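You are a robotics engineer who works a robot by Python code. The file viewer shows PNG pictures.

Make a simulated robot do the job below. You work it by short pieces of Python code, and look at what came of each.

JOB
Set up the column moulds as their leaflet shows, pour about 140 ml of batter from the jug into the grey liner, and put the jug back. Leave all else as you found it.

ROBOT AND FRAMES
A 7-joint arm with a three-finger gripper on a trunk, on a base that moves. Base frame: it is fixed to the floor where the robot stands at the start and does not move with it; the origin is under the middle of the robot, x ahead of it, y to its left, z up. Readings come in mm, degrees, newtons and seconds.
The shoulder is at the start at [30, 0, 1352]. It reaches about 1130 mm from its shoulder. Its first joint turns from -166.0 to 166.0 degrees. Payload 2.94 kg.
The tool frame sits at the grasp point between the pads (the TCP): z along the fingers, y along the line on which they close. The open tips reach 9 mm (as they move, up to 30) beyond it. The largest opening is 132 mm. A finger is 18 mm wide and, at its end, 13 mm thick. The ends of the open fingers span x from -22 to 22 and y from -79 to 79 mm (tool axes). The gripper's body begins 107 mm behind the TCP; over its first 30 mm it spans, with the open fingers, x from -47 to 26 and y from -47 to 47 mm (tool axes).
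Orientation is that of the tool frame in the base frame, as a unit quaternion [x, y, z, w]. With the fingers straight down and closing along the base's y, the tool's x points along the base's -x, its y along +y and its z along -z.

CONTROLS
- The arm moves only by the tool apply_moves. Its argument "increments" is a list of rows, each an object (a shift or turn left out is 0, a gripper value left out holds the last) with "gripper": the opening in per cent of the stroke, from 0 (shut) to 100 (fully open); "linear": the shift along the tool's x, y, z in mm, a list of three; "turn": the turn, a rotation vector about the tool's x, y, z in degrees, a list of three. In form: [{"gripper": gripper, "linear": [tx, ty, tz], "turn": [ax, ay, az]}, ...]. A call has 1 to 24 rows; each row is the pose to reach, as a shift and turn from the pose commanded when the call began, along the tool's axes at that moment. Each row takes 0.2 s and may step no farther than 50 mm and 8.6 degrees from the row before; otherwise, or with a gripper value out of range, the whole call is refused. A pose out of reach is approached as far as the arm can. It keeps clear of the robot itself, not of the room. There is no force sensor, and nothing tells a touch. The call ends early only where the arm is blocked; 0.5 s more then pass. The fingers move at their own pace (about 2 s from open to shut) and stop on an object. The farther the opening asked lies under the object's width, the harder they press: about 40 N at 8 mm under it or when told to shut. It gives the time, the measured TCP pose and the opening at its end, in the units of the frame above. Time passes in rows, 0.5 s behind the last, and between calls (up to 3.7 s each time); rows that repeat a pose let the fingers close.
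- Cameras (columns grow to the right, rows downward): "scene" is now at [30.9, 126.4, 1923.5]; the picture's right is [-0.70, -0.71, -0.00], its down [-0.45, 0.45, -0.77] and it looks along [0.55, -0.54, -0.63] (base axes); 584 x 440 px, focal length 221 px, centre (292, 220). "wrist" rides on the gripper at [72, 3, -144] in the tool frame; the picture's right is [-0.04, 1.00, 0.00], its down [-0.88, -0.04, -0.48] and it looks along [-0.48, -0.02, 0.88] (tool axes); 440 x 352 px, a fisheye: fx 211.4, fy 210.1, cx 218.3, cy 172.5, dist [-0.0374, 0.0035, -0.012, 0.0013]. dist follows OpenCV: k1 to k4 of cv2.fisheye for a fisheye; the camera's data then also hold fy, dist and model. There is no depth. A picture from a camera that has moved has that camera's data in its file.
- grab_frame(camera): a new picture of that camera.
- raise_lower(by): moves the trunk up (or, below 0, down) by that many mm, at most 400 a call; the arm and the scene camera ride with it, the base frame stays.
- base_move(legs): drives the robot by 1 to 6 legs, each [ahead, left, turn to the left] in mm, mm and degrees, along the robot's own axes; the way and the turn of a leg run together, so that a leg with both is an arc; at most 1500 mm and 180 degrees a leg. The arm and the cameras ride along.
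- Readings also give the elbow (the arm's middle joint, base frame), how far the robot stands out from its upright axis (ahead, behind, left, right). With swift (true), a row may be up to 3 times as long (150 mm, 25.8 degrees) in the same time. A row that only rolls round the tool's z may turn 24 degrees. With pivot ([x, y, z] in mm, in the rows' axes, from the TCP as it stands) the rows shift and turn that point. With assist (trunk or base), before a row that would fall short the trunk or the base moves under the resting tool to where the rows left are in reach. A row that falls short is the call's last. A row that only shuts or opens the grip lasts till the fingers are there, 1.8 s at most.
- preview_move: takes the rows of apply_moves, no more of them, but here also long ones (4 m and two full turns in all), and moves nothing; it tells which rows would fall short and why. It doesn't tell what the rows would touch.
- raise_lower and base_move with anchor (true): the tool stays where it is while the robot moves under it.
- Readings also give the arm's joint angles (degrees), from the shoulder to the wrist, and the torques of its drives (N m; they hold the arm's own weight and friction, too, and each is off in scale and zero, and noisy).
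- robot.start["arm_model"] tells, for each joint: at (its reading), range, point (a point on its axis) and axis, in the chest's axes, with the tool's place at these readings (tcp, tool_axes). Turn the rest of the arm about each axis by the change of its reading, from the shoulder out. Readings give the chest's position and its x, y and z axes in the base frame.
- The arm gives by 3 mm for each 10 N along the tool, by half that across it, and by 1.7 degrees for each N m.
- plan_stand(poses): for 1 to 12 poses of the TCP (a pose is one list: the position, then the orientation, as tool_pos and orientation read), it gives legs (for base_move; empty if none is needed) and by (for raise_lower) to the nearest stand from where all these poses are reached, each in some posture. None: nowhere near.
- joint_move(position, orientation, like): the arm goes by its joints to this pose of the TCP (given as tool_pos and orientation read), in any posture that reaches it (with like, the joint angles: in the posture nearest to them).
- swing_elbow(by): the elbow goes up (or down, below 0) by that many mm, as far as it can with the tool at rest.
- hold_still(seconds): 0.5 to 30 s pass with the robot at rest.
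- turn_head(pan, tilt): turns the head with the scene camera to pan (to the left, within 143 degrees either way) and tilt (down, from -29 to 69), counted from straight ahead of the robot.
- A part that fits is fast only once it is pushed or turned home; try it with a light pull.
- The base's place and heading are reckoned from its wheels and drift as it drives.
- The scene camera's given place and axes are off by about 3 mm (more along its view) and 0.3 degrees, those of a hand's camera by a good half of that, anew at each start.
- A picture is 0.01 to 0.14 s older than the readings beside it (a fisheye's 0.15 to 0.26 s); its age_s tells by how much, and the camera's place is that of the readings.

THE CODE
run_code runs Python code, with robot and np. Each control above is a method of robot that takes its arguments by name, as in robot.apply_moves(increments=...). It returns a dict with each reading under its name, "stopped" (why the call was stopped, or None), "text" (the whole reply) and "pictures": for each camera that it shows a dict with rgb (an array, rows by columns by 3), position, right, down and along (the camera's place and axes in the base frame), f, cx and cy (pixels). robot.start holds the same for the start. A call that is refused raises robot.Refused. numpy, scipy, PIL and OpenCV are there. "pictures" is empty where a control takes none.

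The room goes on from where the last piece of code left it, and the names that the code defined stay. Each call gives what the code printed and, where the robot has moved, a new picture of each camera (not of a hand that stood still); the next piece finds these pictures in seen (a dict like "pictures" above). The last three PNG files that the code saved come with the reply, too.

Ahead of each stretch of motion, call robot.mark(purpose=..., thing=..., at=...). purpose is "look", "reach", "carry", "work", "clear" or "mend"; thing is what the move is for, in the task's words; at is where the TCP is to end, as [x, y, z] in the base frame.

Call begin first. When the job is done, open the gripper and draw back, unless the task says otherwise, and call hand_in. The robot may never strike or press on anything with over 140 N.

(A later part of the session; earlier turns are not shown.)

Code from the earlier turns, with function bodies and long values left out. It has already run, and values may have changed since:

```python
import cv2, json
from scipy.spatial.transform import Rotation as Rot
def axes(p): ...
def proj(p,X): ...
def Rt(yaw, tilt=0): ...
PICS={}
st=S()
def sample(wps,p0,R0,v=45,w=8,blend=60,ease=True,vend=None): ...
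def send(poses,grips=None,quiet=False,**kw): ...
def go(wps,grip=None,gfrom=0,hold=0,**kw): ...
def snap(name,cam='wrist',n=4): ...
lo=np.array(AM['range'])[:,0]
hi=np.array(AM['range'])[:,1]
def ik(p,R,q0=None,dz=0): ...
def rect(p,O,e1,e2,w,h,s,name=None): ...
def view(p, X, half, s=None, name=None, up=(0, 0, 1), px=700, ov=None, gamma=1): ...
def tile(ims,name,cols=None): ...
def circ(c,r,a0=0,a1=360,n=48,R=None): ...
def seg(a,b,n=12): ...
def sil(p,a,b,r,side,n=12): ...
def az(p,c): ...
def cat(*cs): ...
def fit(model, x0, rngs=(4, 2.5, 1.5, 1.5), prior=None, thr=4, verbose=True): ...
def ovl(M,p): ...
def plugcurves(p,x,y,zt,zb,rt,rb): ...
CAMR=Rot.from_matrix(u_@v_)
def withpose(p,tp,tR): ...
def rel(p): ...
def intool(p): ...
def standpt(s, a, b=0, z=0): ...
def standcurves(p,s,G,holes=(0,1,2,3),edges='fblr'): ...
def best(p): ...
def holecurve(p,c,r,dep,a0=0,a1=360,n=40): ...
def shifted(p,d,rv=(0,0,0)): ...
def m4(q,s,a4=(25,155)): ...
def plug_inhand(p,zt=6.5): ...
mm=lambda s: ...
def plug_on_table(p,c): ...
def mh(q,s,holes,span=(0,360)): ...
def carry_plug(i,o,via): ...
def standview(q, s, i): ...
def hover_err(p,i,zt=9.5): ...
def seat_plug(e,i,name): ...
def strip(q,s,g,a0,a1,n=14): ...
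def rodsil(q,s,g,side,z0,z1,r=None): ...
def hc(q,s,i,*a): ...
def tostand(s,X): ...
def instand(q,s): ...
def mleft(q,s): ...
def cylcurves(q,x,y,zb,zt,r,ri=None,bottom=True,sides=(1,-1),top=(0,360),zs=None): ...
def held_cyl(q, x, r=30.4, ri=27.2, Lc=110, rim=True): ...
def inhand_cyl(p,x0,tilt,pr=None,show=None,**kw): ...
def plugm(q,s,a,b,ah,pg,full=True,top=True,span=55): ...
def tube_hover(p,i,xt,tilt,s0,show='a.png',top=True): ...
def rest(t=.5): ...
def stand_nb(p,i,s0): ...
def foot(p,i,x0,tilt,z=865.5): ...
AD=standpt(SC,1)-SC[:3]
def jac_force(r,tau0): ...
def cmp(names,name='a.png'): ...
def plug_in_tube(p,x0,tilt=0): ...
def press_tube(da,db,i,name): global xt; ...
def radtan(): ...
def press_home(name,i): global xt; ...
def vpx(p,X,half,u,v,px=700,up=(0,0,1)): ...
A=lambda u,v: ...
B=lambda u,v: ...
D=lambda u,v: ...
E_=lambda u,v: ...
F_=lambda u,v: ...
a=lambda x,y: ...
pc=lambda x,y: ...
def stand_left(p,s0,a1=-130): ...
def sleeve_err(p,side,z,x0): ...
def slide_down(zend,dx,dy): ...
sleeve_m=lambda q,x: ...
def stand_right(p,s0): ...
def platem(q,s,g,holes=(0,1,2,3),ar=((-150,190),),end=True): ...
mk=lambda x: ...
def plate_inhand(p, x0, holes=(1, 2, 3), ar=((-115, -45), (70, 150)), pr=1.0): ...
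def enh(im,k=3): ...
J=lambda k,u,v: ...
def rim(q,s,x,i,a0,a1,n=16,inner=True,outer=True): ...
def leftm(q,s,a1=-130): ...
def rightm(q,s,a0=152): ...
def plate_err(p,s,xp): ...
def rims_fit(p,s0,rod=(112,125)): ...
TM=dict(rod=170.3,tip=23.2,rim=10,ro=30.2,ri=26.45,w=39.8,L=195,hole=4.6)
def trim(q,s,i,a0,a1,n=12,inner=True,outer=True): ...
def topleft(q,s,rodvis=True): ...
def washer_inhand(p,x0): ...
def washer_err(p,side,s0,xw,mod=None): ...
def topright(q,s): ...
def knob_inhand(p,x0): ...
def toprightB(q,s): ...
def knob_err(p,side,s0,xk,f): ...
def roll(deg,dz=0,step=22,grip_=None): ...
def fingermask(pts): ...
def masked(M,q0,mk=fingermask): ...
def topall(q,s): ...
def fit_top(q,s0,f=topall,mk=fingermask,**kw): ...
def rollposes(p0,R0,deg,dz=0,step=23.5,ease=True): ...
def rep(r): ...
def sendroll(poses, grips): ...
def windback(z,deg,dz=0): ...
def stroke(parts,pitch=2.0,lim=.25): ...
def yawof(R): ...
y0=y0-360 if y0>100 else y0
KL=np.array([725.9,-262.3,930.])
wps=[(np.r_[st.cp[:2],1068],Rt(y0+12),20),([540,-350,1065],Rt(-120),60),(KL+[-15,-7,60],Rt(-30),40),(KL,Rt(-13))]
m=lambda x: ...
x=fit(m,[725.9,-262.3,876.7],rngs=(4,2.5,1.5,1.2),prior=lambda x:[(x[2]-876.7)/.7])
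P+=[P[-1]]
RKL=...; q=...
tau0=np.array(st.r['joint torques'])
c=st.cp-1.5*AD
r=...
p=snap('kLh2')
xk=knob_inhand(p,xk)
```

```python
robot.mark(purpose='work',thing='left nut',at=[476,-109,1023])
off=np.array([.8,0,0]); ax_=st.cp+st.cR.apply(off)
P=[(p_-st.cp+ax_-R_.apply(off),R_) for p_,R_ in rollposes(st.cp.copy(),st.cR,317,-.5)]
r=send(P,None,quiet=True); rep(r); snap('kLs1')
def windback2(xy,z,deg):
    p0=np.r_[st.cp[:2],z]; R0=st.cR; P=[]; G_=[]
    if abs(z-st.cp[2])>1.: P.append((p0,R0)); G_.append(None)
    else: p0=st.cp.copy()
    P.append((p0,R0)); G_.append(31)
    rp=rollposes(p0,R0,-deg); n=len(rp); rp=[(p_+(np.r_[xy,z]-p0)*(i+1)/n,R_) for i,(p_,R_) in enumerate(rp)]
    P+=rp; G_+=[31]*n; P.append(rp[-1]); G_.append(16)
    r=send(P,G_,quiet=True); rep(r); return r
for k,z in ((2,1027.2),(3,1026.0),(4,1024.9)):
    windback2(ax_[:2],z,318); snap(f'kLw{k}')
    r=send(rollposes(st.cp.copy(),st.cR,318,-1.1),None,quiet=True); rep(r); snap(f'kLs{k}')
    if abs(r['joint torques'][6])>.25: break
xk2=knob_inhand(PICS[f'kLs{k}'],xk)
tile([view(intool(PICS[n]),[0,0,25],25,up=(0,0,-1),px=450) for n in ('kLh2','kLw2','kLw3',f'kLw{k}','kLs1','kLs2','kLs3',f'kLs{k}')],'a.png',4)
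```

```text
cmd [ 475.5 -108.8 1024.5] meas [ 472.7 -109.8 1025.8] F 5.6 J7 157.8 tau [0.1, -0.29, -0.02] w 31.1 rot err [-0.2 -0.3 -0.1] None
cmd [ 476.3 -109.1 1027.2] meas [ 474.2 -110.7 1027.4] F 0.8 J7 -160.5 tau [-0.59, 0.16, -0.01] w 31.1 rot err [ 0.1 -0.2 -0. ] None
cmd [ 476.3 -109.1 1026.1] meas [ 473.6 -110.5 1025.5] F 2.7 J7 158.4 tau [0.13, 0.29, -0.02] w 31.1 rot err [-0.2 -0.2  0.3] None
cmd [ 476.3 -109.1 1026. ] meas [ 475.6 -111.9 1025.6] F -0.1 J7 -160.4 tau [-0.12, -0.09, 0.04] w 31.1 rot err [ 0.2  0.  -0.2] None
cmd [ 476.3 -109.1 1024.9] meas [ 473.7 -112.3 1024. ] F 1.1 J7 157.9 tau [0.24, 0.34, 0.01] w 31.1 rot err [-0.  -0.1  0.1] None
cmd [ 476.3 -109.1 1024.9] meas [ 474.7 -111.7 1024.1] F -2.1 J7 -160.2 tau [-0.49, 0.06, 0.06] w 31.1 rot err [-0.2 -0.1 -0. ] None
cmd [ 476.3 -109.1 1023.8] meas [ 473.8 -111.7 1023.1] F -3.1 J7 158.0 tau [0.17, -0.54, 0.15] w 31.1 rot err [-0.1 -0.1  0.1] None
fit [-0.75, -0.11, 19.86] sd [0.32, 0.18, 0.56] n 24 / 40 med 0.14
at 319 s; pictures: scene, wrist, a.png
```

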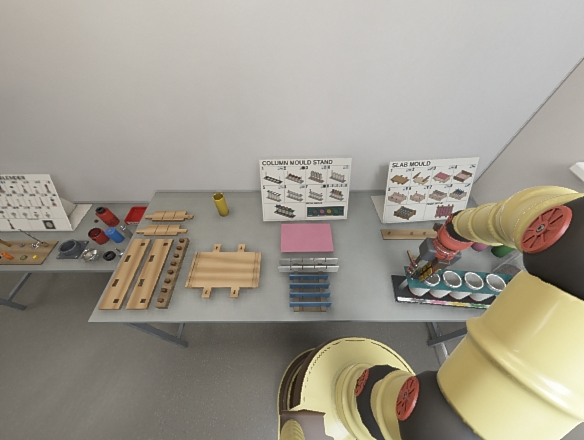

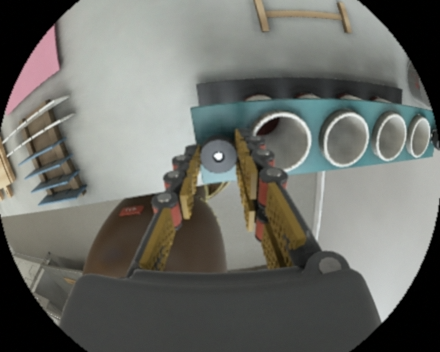

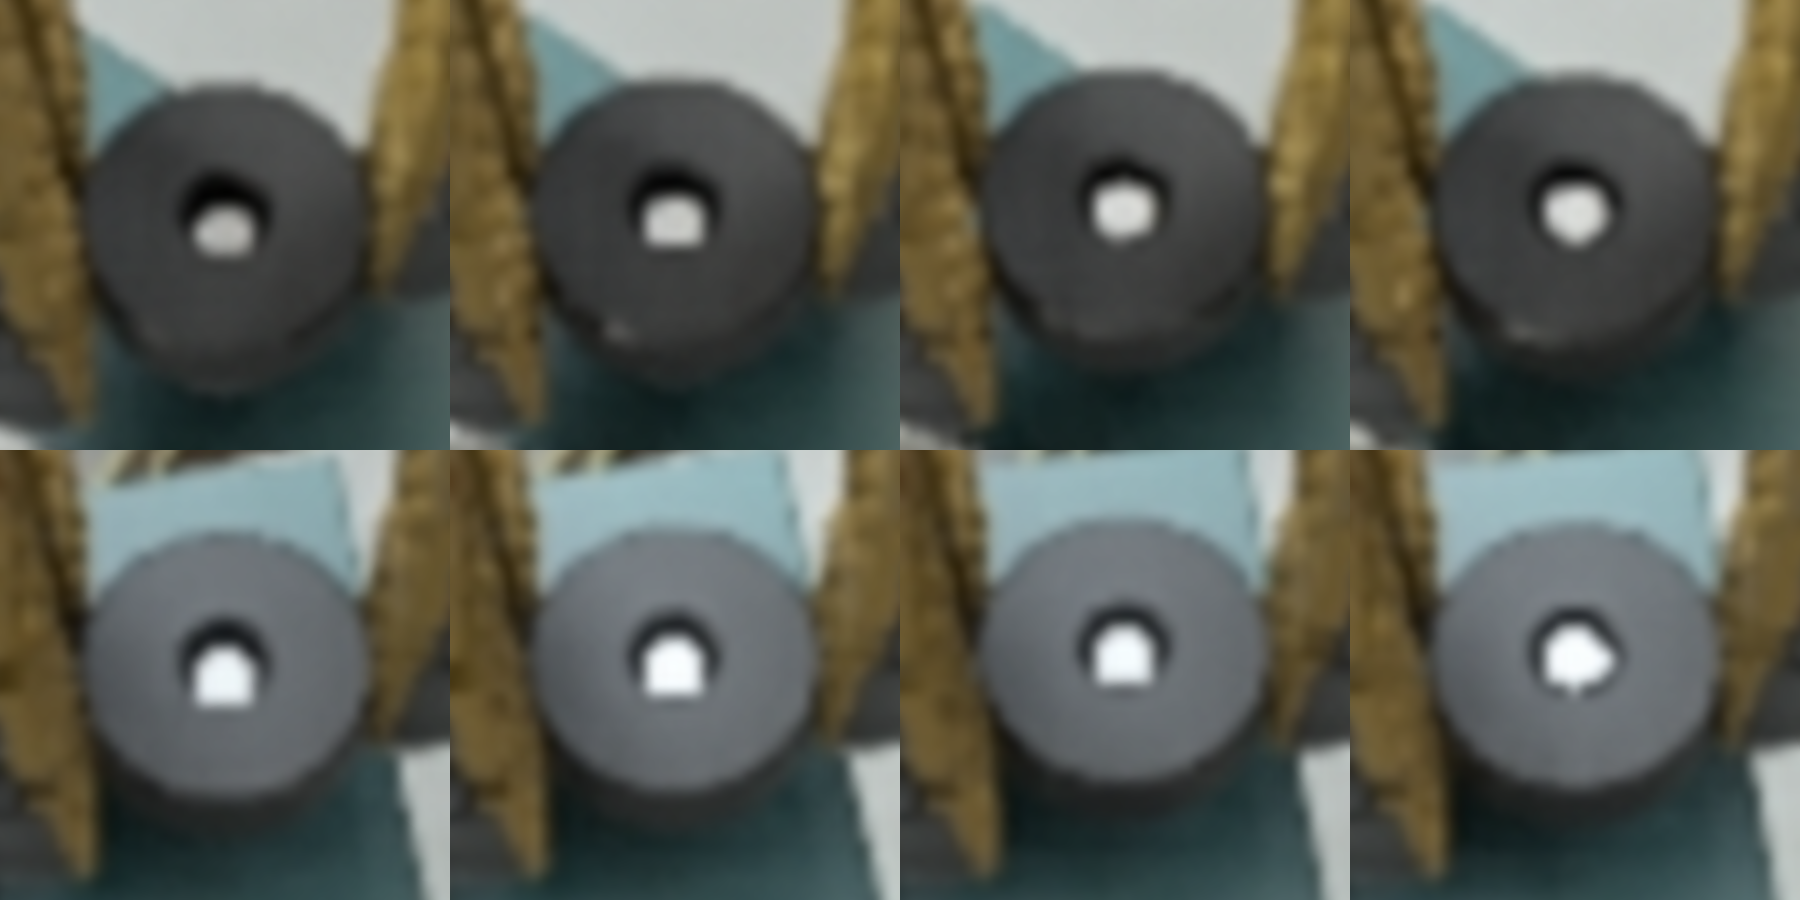

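```python
robot.mark(purpose='work',thing='left nut',at=[476,-109,1023.5])
windback2(ax_[:2],1024.3,260); snap('kLw5')
hits=0
for d in (115,45,45,45):
    r=send(rollposes(st.cp.copy(),st.cR,d,-d/360*1.0 if hits==0 else 0,ease=False),None,quiet=True); rep(r)
    hits=hits+1 if abs(r['joint torques'][6])>.33 else 0
    if hits==2: break
p=snap('kLs5'); xk2=knob_inhand(p,xk)
tile([view(intool(PICS[n]),[0,0,25],25,up=(0,0,-1),px=550) for n in ('kLs4','kLw5','kLs5')],'a.png',3)
```

```text
cmd [ 476.3 -109.1 1024.3] meas [ 475.4 -111.3 1025.1] F 1.7 J7 -102.3 tau [-0.13, 0.69, 0.04] w 31.1 rot err [ 0.2  0.1 -0.1] None
cmd [ 476.3 -109.1 1024. ] meas [ 475.  -111.7 1024.7] F 0.3 J7 12.8 tau [0.16, 0.43, -0.08] w 31.1 rot err [ 0.1  0.1 -0.1] None
cmd [ 476.3 -109.1 1023.9] meas [ 475.2 -111.  1023.6] F -0.7 J7 57.6 tau [0.31, 0.08, 0.1] w 31.1 rot err [ 0.   0.  -0.3] None
cmd [ 476.3 -109.1 1023.7] meas [ 475.2 -111.  1023.1] F 0.8 J7 102.9 tau [0.36, 0.35, 0.34] w 31.1 rot err [ 0.  -0.5 -0.8] None
cmd [ 476.3 -109.1 1023.7] meas [ 474.8 -111.4 1023.5] F 3.8 J7 146.9 tau [-0.13, 0.68, 0.34] w 31.1 rot err [-0.1  0.2 -0.6] None
fit [-1.97, 0.27, 19.91] sd [0.27, 0.22, 0.52] n 24 / 40 med 0.17
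at 327 s; pictures: scene, wrist, a.png
```

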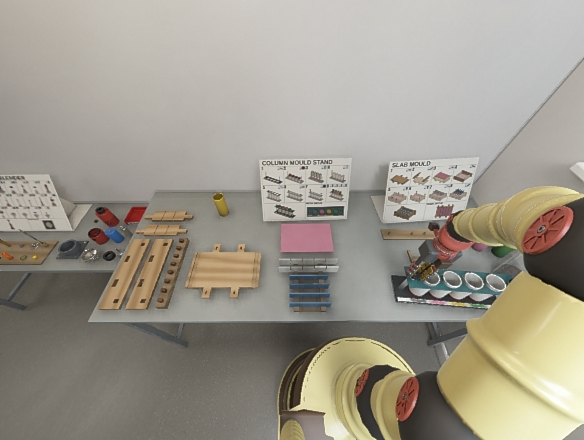

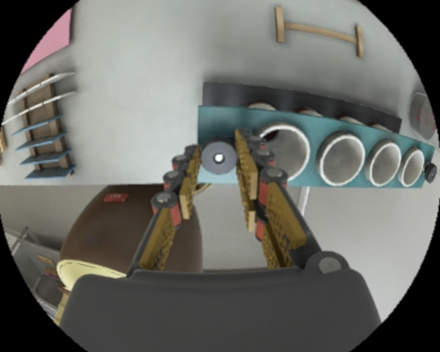

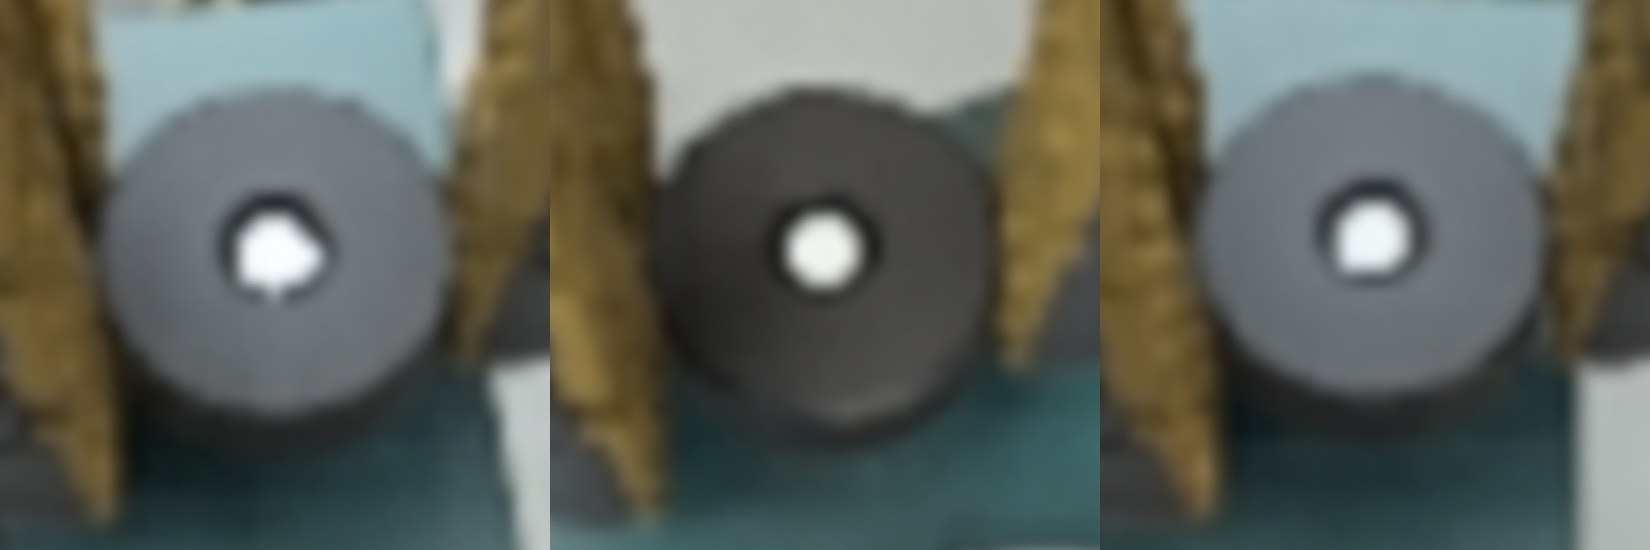

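```python
X=np.array([590,-580,930.])
c=[]
for n,p in PICS.items():
    if 'dist' not in p: continue
    d=np.array(p['position'])-X; L=np.linalg.norm(d); uv=proj(p,X[None])[0]
    if np.hypot(uv[0]-218,uv[1]-172)<205 and 15<uv[1]<340 and (uv[1]<255 or uv[0]<45 or uv[0]>400): c.append((round(L),n,np.round(uv).tolist()))
c.sort(); print(c[:50])
use=['kRh','kRh2','kRw3','kRt1','kR','kRg','sR','sRh','wRh2','wR','h4','t1h']
ims=[]
for n in use:
    im=view(best(PICS[n]),X,150,px=450); cv2.putText(im,f'{n}',(3,15),0,.5,(0,255,0),1); ims.append(im)
tile(ims,'a.png',4)
```

```text
[(236, 'kR', [36.0, 130.0]), (270, 'sRg', [193.0, 246.0]), (298, 'sR', [194.0, 222.0]), (337, 'kRw5', [51.0, 65.0]), (339, 'kRw3', [52.0, 63.0]), (339, 'kRw4', [51.0, 65.0]), (340, 'h4c', [400.0, 252.0]), (340, 'h4d', [401.0, 253.0]), (342, 'sRrel', [392.0, 191.0]), (344, 'h4b', [398.0, 248.0]), (344, 'kRh3', [51.0, 74.0]), (344, 'kRw1', [50.0, 75.0]), (346, 'sRd', [393.0, 189.0]), (351, 'kRh2', [55.0, 75.0]), (358, 'h4', [388.0, 228.0]), (358, 'kRh', [57.0, 75.0]), (365, 'wRh4', [379.0, 179.0]), (366, 'wRrel', [379.0, 178.0]), (374, 'wRh3', [376.0, 174.0]), (375, 't1rel', [377.0, 208.0]), (376, 't1h6', [376.0, 205.0]), (378, 't1h11', [376.0, 206.0]), (378, 't1h5', [375.0, 204.0]), (378, 'wRh2', [373.0, 172.0]), (379, 't1h4', [375.0, 206.0]), (379, 't1h7', [376.0, 204.0]), (379, 't1h8', [376.0, 204.0]), (379, 't1h9', [376.0, 204.0]), (379, 'wRh', [373.0, 171.0]), (380, 't1h10', [376.0, 205.0]), (384, 't1h', [372.0, 196.0]), (385, 't1h2', [373.0, 201.0]), (385, 't1h3', [373.0, 201.0]), (412, 't2rel', [365.0, 254.0]), (414, 't2h3', [364.0, 253.0]), (416, 't2h2', [363.0, 251.0]), (416, 't2h4', [363.0, 253.0]), (425, 't2h', [360.0, 244.0]), (439, 'sRh2', [350.0, 152.0]), (454, 'sRh', [347.0, 145.0]), (459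, 'plh2', [348.0, 249.0]), (468, 'plh', [345.0, 243.0]), (473, 'w1', [81.0, 216.0])]
at 327 s; pictures: a.png
```

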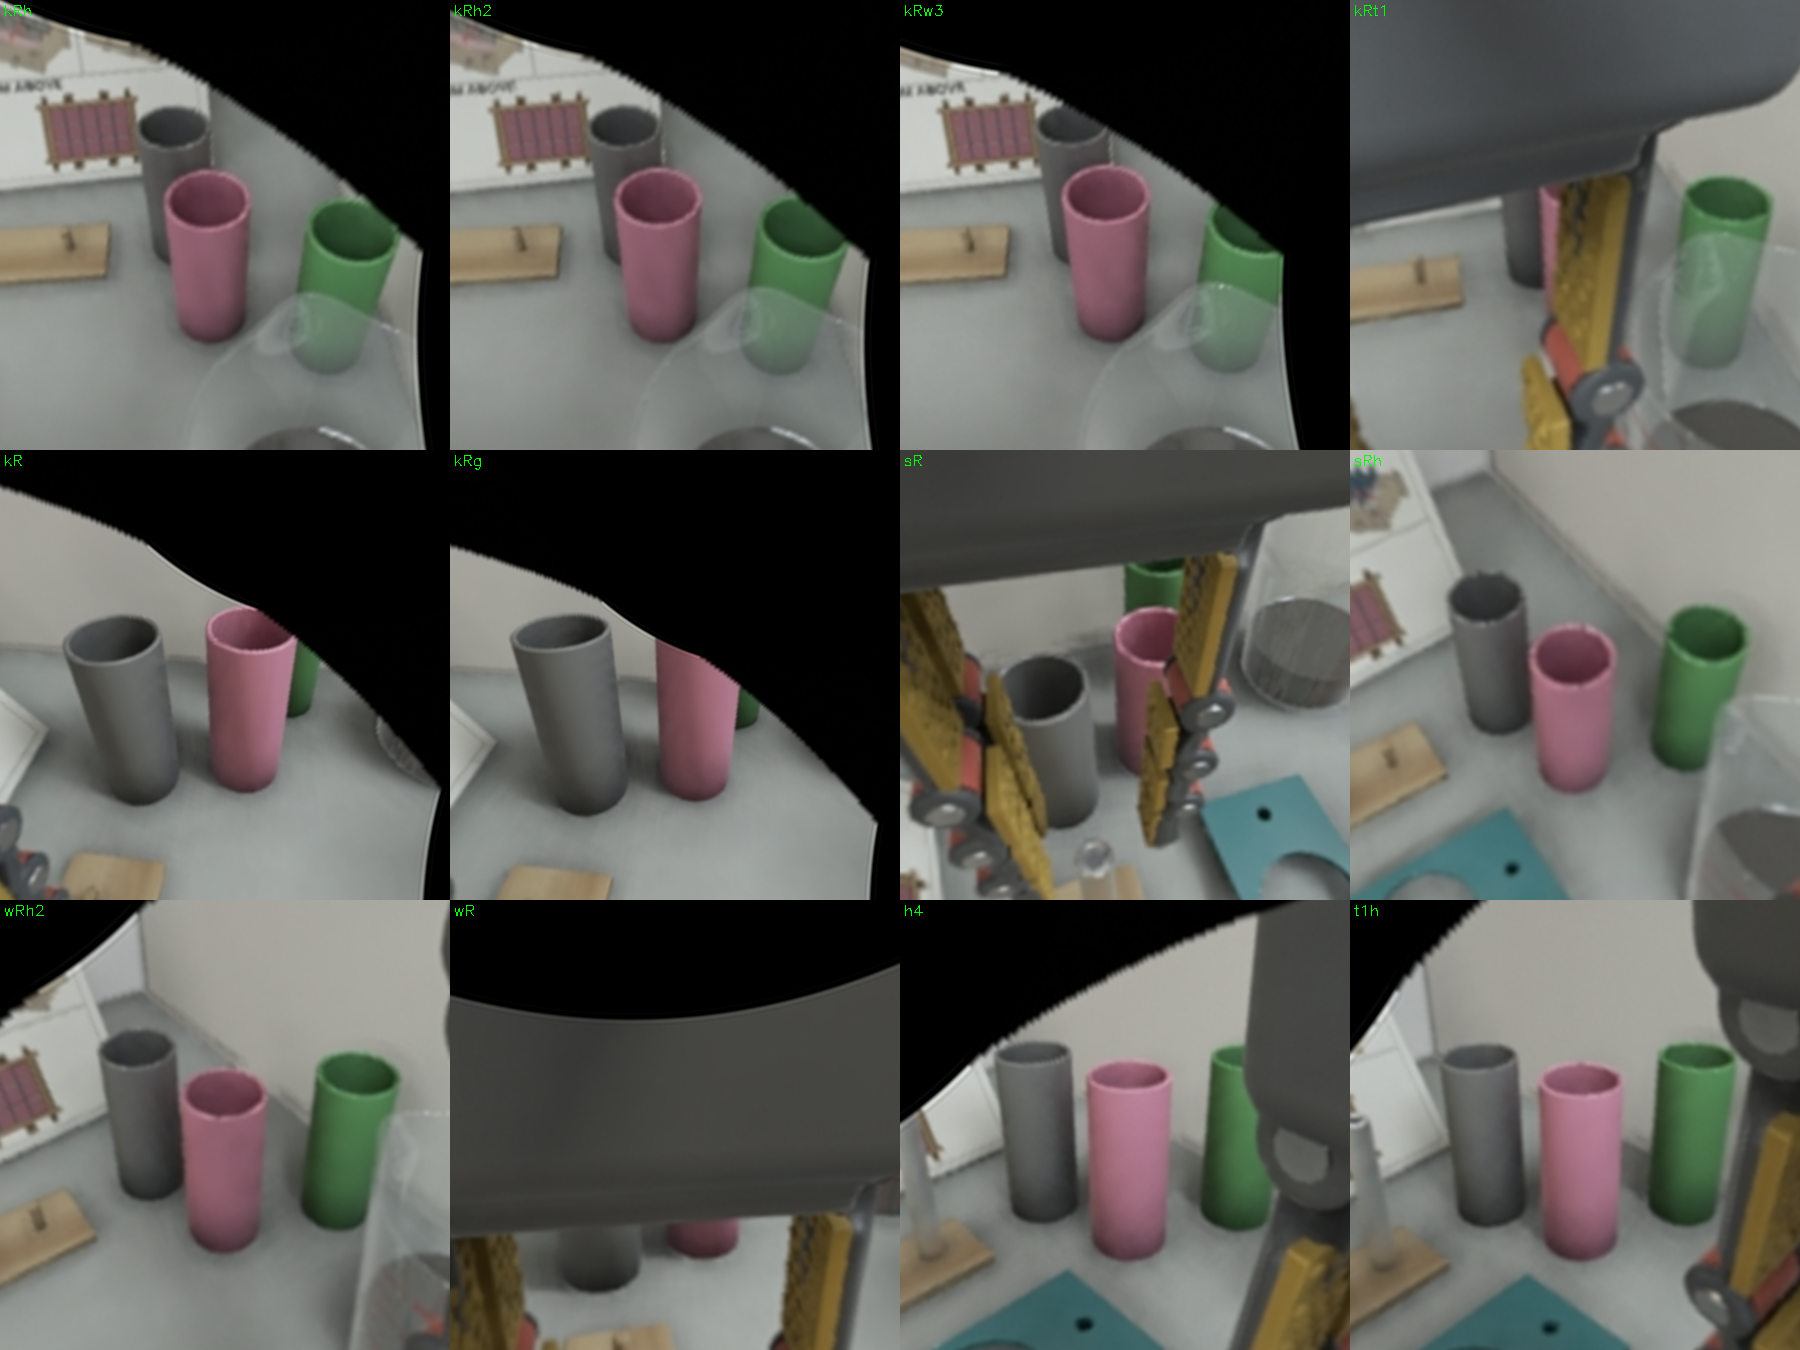

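```python
def vray(n,u,v,X=np.array([590,-580,930.]),half=150,px=450):
    p=best(PICS[n]); o=np.array(p['position'],float); d=(X-o)/np.linalg.norm(X-o); e1=np.cross(d,[0,0,1.]); e1/=np.linalg.norm(e1); e2=np.cross(e1,d); s=px/(2*half)
    Y=X+e1*(u/s-half)+e2*(half-v/s); return o,(Y-o)/np.linalg.norm(Y-o)
def tri2(rs):
    A=sum(np.eye(3)-np.outer(d,d) for o,d in rs); b=sum((np.eye(3)-np.outer(d,d))@o for o,d in rs); X=np.linalg.solve(A,b)
    return X,[round(float(np.linalg.norm(np.cross(X-o,d))),1) for o,d in rs]
L0={}
for nm,obs in dict(grey=[('kRh',174,126),('kR',113,189),('sRh',137,147),('wRh2',138,149),('t1h',130,155)],pink=[('kRh',207,198),('kR',251,181),('sRh',223,205),('wRh2',224,193),('t1h',230,180)],green=[('kRh',354,231),('kRt1',378,200),('sRh',355,182),('wRh2',358,174),('t1h',346,155)]).items():
    X_,e=tri2([vray(*o) for o in obs]); L0[nm]=X_; print(nm,X_.round(1),e)
def lm(q,x,sides=(1,-1),bottom=True,zs=None):
    a=az(q,x[:2]); M=[(q,circ(x[:3],x[3],a+100,a+260,20)),(q,circ(x[:3],x[4],a-75,a+75,20))]
    z0,z1=zs or (862,x[2]-8)
    for sd in sides: M.append((q,sil(q,[x[0],x[1],z0],[x[0],x[1],z1],x[3],sd,12)))
    if bottom: M.append((q,circ([x[0],x[1],849.5],x[3],a-60,a+60,12)))
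    return M
Bq={n:best(PICS[n]) for n in ('kRh','kR','kRg','sRh','wRh2','t1h','h4','kRt1')}
mods=dict(grey=lambda x:lm(Bq['kR'],x)+lm(Bq['kRg'],x)+lm(Bq['t1h'],x)+lm(Bq['h4'],x)+lm(Bq['sRh'],x,sides=(),bottom=False)+lm(Bq['kRh'],x,sides=(),bottom=False),
 pink=lambda x:lm(Bq['kRh'],x)+lm(Bq['t1h'],x)+lm(Bq['h4'],x)+lm(Bq['sRh'],x)+lm(Bq['wRh2'],x)+lm(Bq['kR'],x)[2:],
 green=lambda x:lm(Bq['t1h'],x)+lm(Bq['sRh'],x,zs=(930,975),bottom=False)+lm(Bq['wRh2'],x,bottom=False)+lm(Bq['kRt1'],x,bottom=False,zs=(940,975)))
LN={}
for nm in mods: LN[nm]=fit(mods[nm],np.r_[L0[nm],25.3,22.5],rngs=(3,2,1.5,1.2))
X=np.array([590,-580,930.])
tile([view(Bq[n],X,130,px=600,ov=sum([ovl(mods[nm](LN[nm]),Bq[n]) for nm in mods],[])) for n in ('kRh','kR','sRh','wRh2','t1h','kRt1')],'a.png',3)
```

```text
grey [ 652.2 -563.2  972.1] [1.2, 0.9, 0.3, 1.1, 1.1]
pink [ 577.2 -564.8  971.9] [0.5, 0.4, 0.7, 0.3, 0.5]
green [ 531.2 -642.7  966.9] [4.2, 8.9, 3.9, 1.4, 2.9]
fit [653.33, -564.21, 971.72, 25.27, 21.35] sd [0.11, 0.17, 0.16, 0.1, 0.2] n 297 / 384 med 0.41
fit [577.27, -564.85, 971.1, 25.52, 21.06] sd [0.1, 0.12, 0.19, 0.07, 0.21] n 353 / 416 med 0.32
fit [529.06, -634.56, 971.41, 25.25, 20.23] sd [0.22, 0.48, 0.36, 0.12, 0.27] n 206 / 268 med 0.22
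at 327 s; pictures: a.png
```

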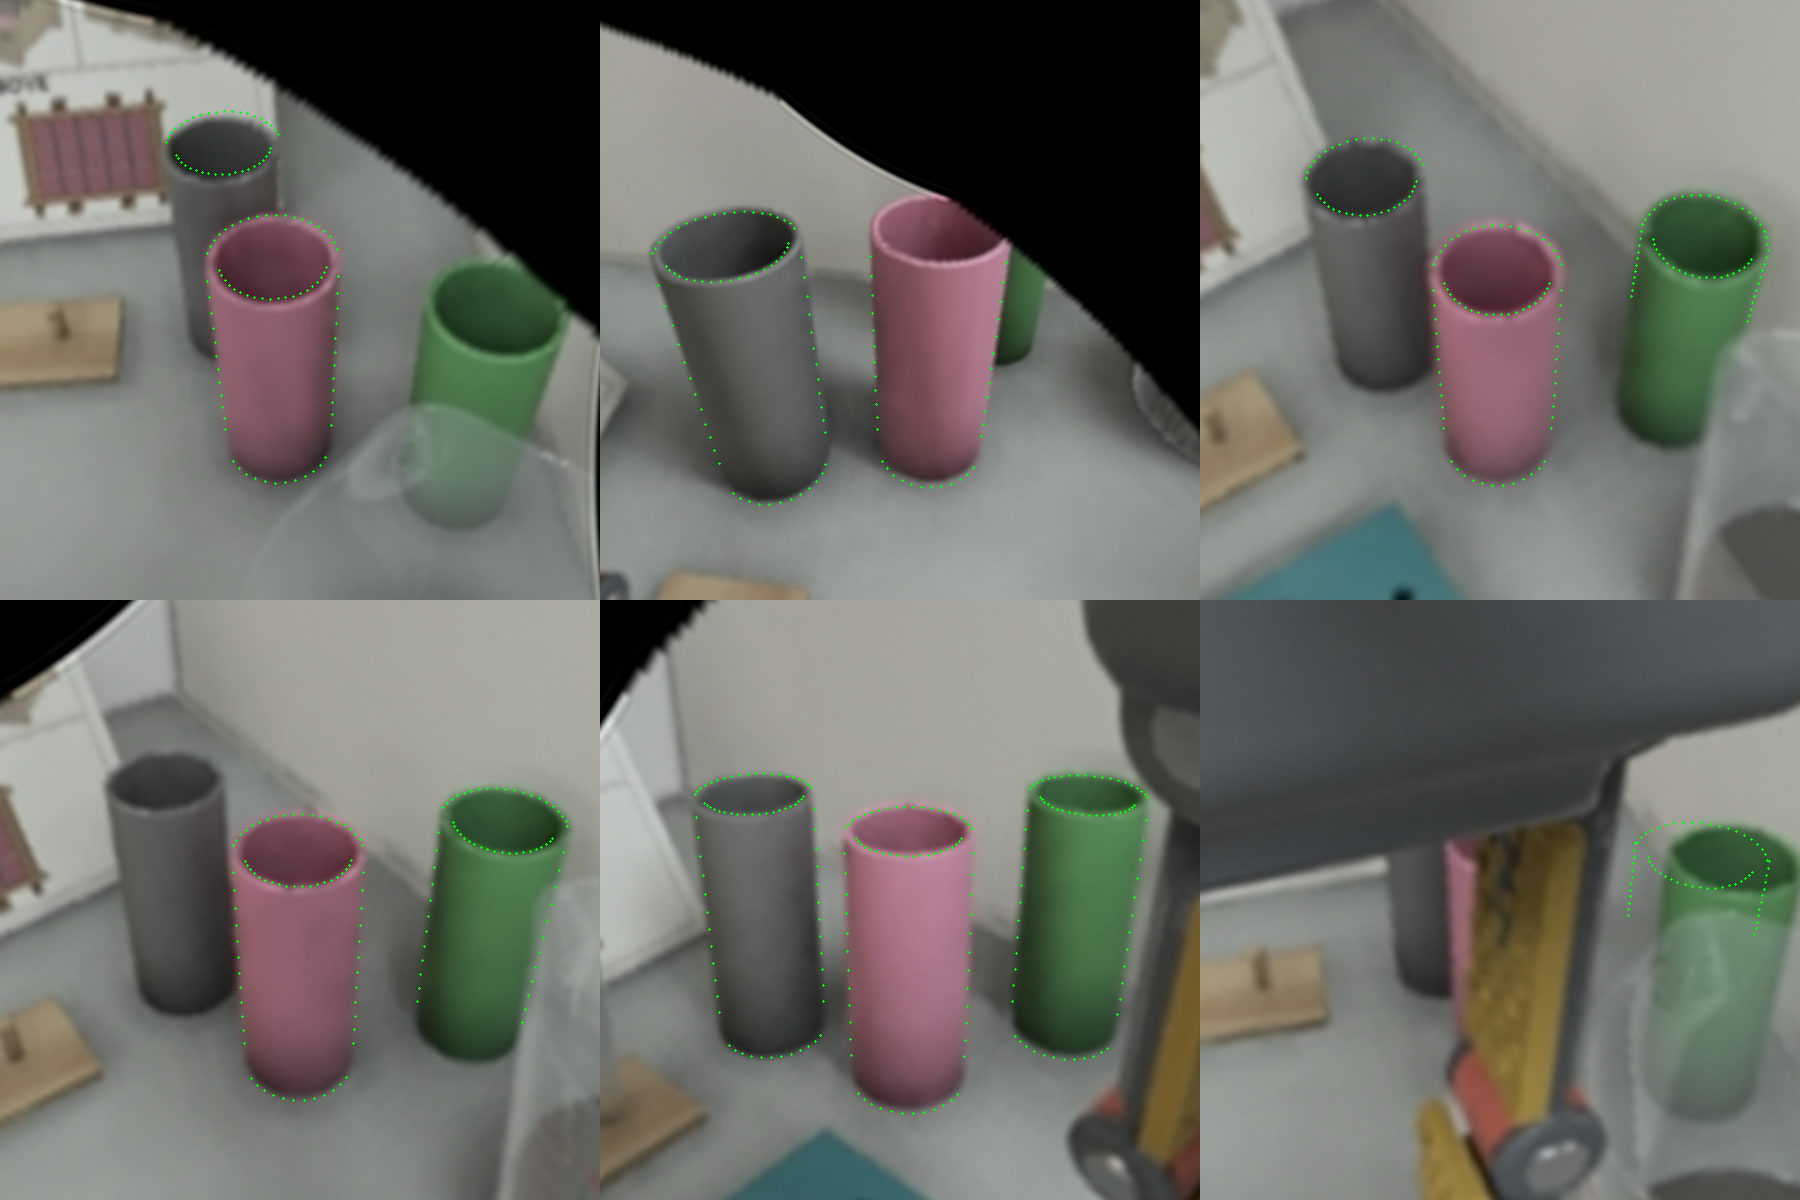

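```python
print(lo,hi)
def graspose(top,yaw,tilt,depth=8.5,tipz=26.5):
    # the liner's axis crosses the tool's axis 'depth' below the liner's top, 8 mm behind the finger tips
    R=Rt(yaw,tilt); return np.array(top)+[0,0,-depth]-R.apply([0,0,tipz-8]),R
for nm,yaw in (('grey',-59),('pink',-64),('green',-68)):
    for tilt in (10,14,18,22):
        p_,R_=graspose(LN[nm][:3]+[3,2,0],yaw,tilt); q_,e=ik(p_,R_); q2,e2=ik(p_+[0,0,45],R_); print(nm,tilt,p_.round(),q_.round(),round(e,1),'| lifted',q2.round(),round(e2,1))
for tilt in (18,22,26):
    p_,R_=graspose([1050,567,971],23,tilt); q_,e=ik(p_,R_); q2,e2=ik(p_+[0,0,45],R_); print('yellow',tilt,p_.round(),q_.round(),round(e,1),q2.round(),round(e2,1))
ims=[view(best(PICS[n]),X_,h,px=600,gamma=1) for n,X_,h in (('kRs6',[330,-620,849],200),('kRt1',[400,-640,849],200),('kR',[640,-700,849],200),('sRh',[700,-720,849],250),('t1',[1050,567,910],120),('t1g',[1050,567,910],120))]
tile(ims,'a.png',3)
```

```text
[-164.  -84.  -26.    2. -164. -115. -172.] [164. 118.  95. 147. 164. 115. 172.]
grey 10 [ 655. -559.  981.] [46. 68.  9. 23.  0. 70.  0.] 0.0 | lifted [46. 67.  8. 19.  0. 75.  0.] 0.0
grey 14 [ 654. -558.  981.] [46. 60. 14. 32.  0. 60. -0.] 0.0 | lifted [46. 59. 13. 30.  0. 64. -0.] 0.0
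grey 18 [ 653. -557.  981.] [46. 55. 16. 39.  0. 51. -0.] 0.0 | lifted [46. 53. 16. 38.  0. 55. -0.] 0.0
grey 22 [ 653. -556.  980.] [46. 51. 19. 45.  0. 43. -0.] 0.0 | lifted [46. 49. 18. 44.  0. 47. -0.] 0.0
pink 10 [ 579. -560.  981.] [50. 55. 16. 38.  0. 61.  1.] 0.0 | lifted [50. 53. 15. 37.  0. 65.  1.] 0.0
pink 14 [ 578. -559.  981.] [50. 51. 18. 44. -0. 53.  1.] 0.0 | lifted [50. 48. 18. 43.  0. 57.  1.] 0.0
pink 18 [ 578. -558.  980.] [50. 47. 21. 49. -0. 45.  1.] 0.0 | lifted [50. 44. 20. 48. -0. 49.  1.] 0.0
pink 22 [ 577. -557.  980.] [50. 44. 23. 54. -0. 38.  1.] 0.0 | lifted [50. 41. 22. 53. -0. 42.  1.] 0.0
green 10 [ 531. -630.  981.] [55. 73.  7. 17.  0. 74. -0.] 0.0 | lifted [55. 76.  4.  9.  0. 81. -0.] 0.0
green 14 [ 530. -628.  981.] [55. 63. 12. 29.  0. 62. -0.] 0.0 | lifted [55. 61. 11. 27.  0. 66. -0.] 0.0
green 18 [ 530. -627.  981.] [55. 57. 15. 37.  0. 53. -0.] 0.0 | lifted [55. 55. 15. 35.  0. 57. -0.] 0.0
green 22 [ 529. -626.  980.] [55. 53. 18. 43.  0. 45. -0.] 0.0 | lifted [55. 50. 17. 42.  0. 49. -0.] 0.0
yellow 18 [1045.  565.  980.] [-36.  65.  11.  27.   0.  59.  -0.] 0.0 [-36.  63.  11.  25.   0.  63.  -0.] 0.0
yellow 22 [1044.  564.  980.] [-36.  59.  15.  35.   0.  49.  -0.] 0.0 [-36.  57.  14.  34.   0.  53.  -0.] 0.0
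yellow 26 [1043.  564.  979.] [-36.  54.  17.  41.   0.  41.  -0.] 0.0 [-36.  52.  17.  40.   0.  45.  -0.] 0.0
at 327 s; pictures: a.png
```

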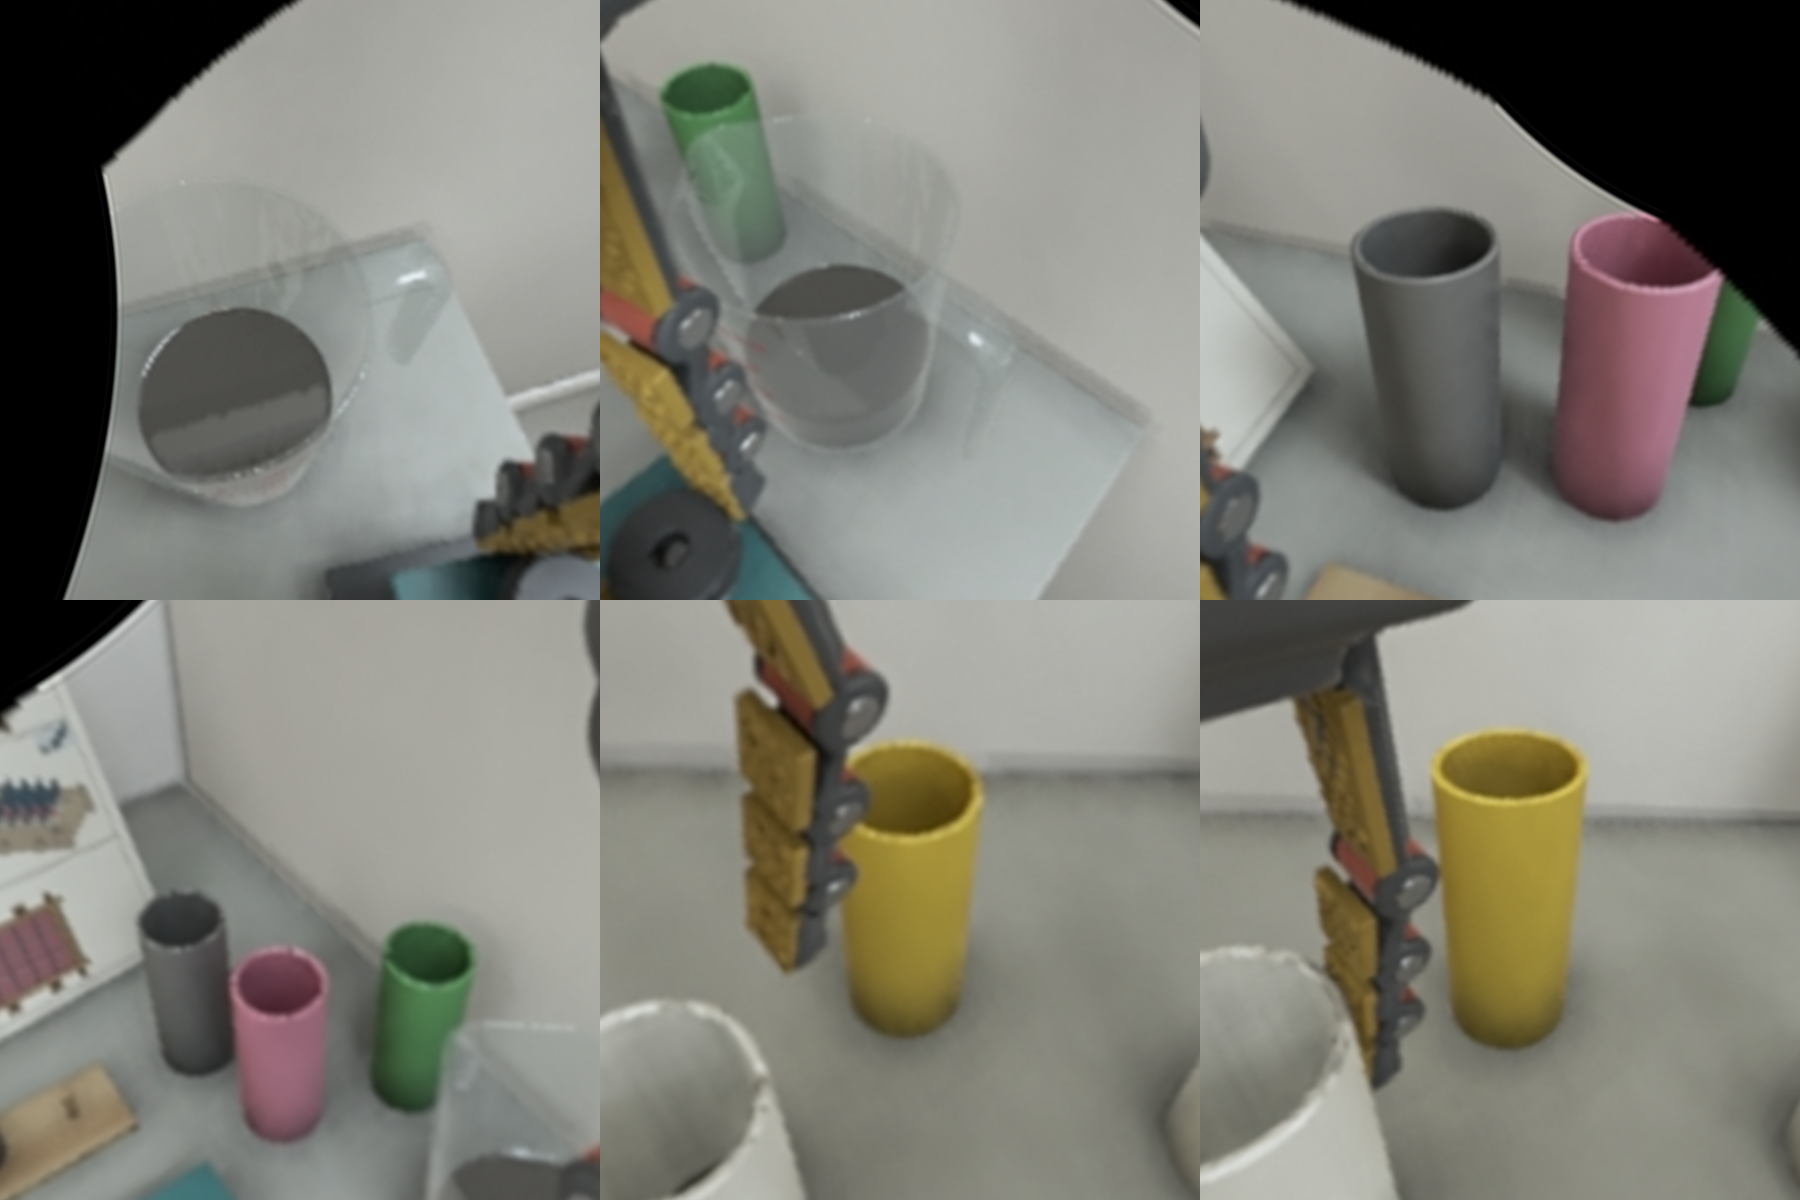

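```python
def topview(p,z,xr,yr,s=1.5,grid=50):
    im=np.ascontiguousarray(rect(p,np.array([0,0,z*1.]),np.array([0,-1.,0]),np.array([1.,0,0]),(-yr[1],-yr[0]),xr,s))
    for x in range(int(np.ceil(xr[0]/grid))*grid,int(xr[1]),grid):
        for y in range(int(np.ceil(yr[0]/grid))*grid,int(yr[1]),grid):
            u,v=int((yr[1]-y)*s),int((xr[1]-x)*s); cv2.drawMarker(im,(u,v),(255,0,0),cv2.MARKER_CROSS,5,1)
            if x%100==0 and y%100==0: cv2.putText(im,f'{x},{y}',(u+2,v-3),0,.33,(0,0,255),1)
    return im
tile([topview(best(PICS[n]),849,(150,950),(-850,-450),1.4) for n in ('kRw6','sRh','kR')],'a.png')
Bq['t1']=best(PICS['t1']); Bq['t1g']=best(PICS['t1g'])
o1,d1=vray('t1',307,188,np.array([1050,567,910.]),120,600); o2,d2=vray('t1g',308,165,np.array([1050,567,910.]),120,600)
Y0=o2+d2*(971-o2[2])/d2[2]; print(Y0,o1+d1*(971-o1[2])/d1[2])
mods['yellow']=lambda x:lm(Bq['t1g'],x)+lm(Bq['t1'],x,sides=(1,))
LN['yellow']=fit(mods['yellow'],np.r_[Y0,25.3,21.5],rngs=(4,2,1.5,1.2),prior=lambda x:[(x[2]-971.3)/1,(x[3]-25.3)/.2])
tile([view(Bq[n],[1050,567,910],100,px=600,ov=ovl(mods['yellow'](LN['yellow']),Bq[n])) for n in ('t1','t1g')],'b.png')
```

```text
[1047.3  564.8  971. ] [1046.9  565.3  971. ]
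fit [1046.47, 565.04, 970.79, 25.03, 21.35] sd [0.24, 0.12, 0.22, 0.12, 0.19] n 126 / 140 med 0.28
at 327 s; pictures: a.png, b.png
```

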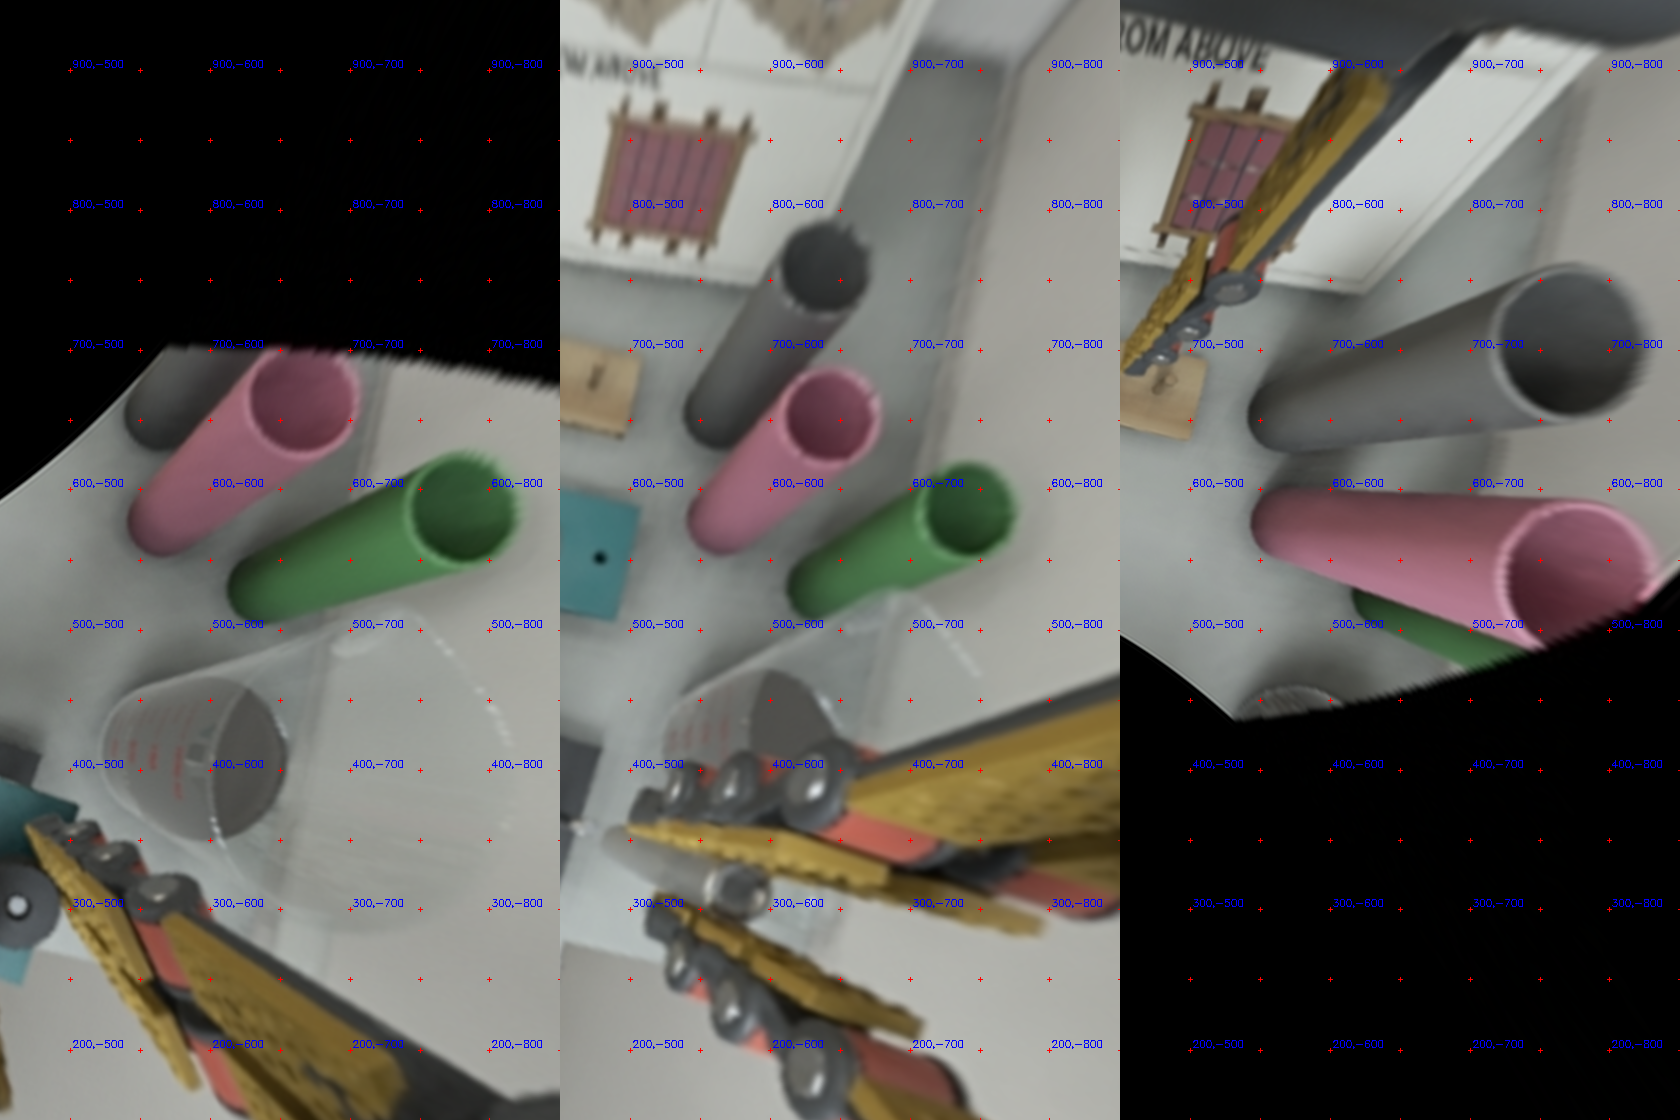

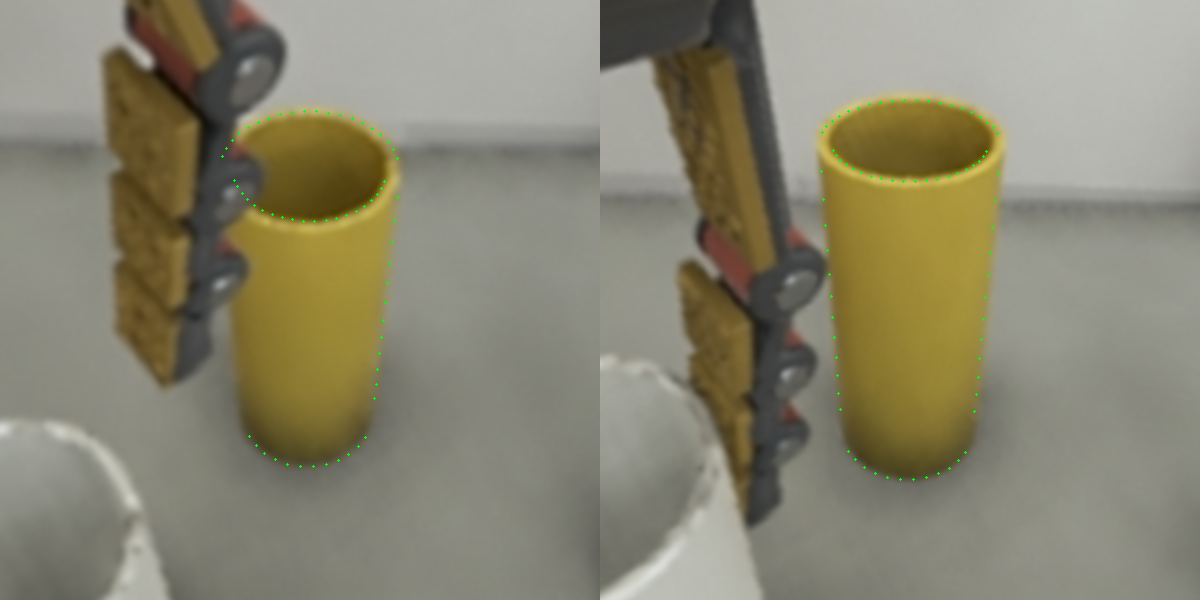

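```python
y0=yawof(st.cR); y0=y0-360 if y0>100 else y0; print(y0)
robot.mark(purpose='clear',thing='left nut',at=[476,-109,1065])
send([(st.cp,st.cR)],[35],quiet=True)
gp,gR=graspose(LN['grey'][:3]+[3.2,2,0],-59,14,depth=6.5)
robot.mark(purpose='reach',thing='grey liner',at=gp.tolist())
wps=[(np.r_[st.cp[:2],1066],Rt(y0+10),20),([570,-330,1085],Rt(-120,4),60),(gp+[-6,18,65],Rt(-68,13),30),(gp+[0,0,34],gR)]
go(wps,w=8.4,grip=50,gfrom=4,hold=1)
def liner_top(p,x0,show='a.png'):
    q=rel(p)
    def m(x):
        a=az(q,x[:2]); return [(q,circ(x[:3],25.2,a+115,a+245,20)),(q,circ(x[:3],x[3],a-80,a+80,24)),(q,circ(x[:3],x[3],a+120,a+240,14)),(q,sil(q,[x[0],x[1],870],[x[0],x[1],940],25.0,1,10)),(q,sil(q,[x[0],x[1],870],[x[0],x[1],940],25.0,-1,10))]
    x=fit(m,np.r_[x0,21.6],rngs=(4,2.5,1.5,1.2),prior=lambda x:[(x[2]-x0[2])/.8,(x[3]-21.6)/.5])
    view(q,x[:3]-[0,0,25],60,ov=ovl(m(x),q),name=show,px=800); return x
xl=liner_top(snap('g1'),LN['grey'][:3]+[3.2,2,0])
```

```text
-196.00000000000006
t 332.4 pos [ 653.5 -562.2 1017.1] err [-0.7 -3.8 -0.1] rot err [-0.15, 0.24, 0.21] grip 66.0 stop None 
  q [45.8, 59.2, 8.0, 37.2, -0.2, 61.3, 0.0] tau [-0.29, -31.33, -39.38, -13.04, -0.08, -0.53, 0.11] trunk 289.0
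fit [652.24, -557.46, 973.4, 22.29] sd [0.21, 0.35, 0.62, 0.11] n 72 / 78 med 0.22
at 332 s; pictures: scene, wrist, a.png
```

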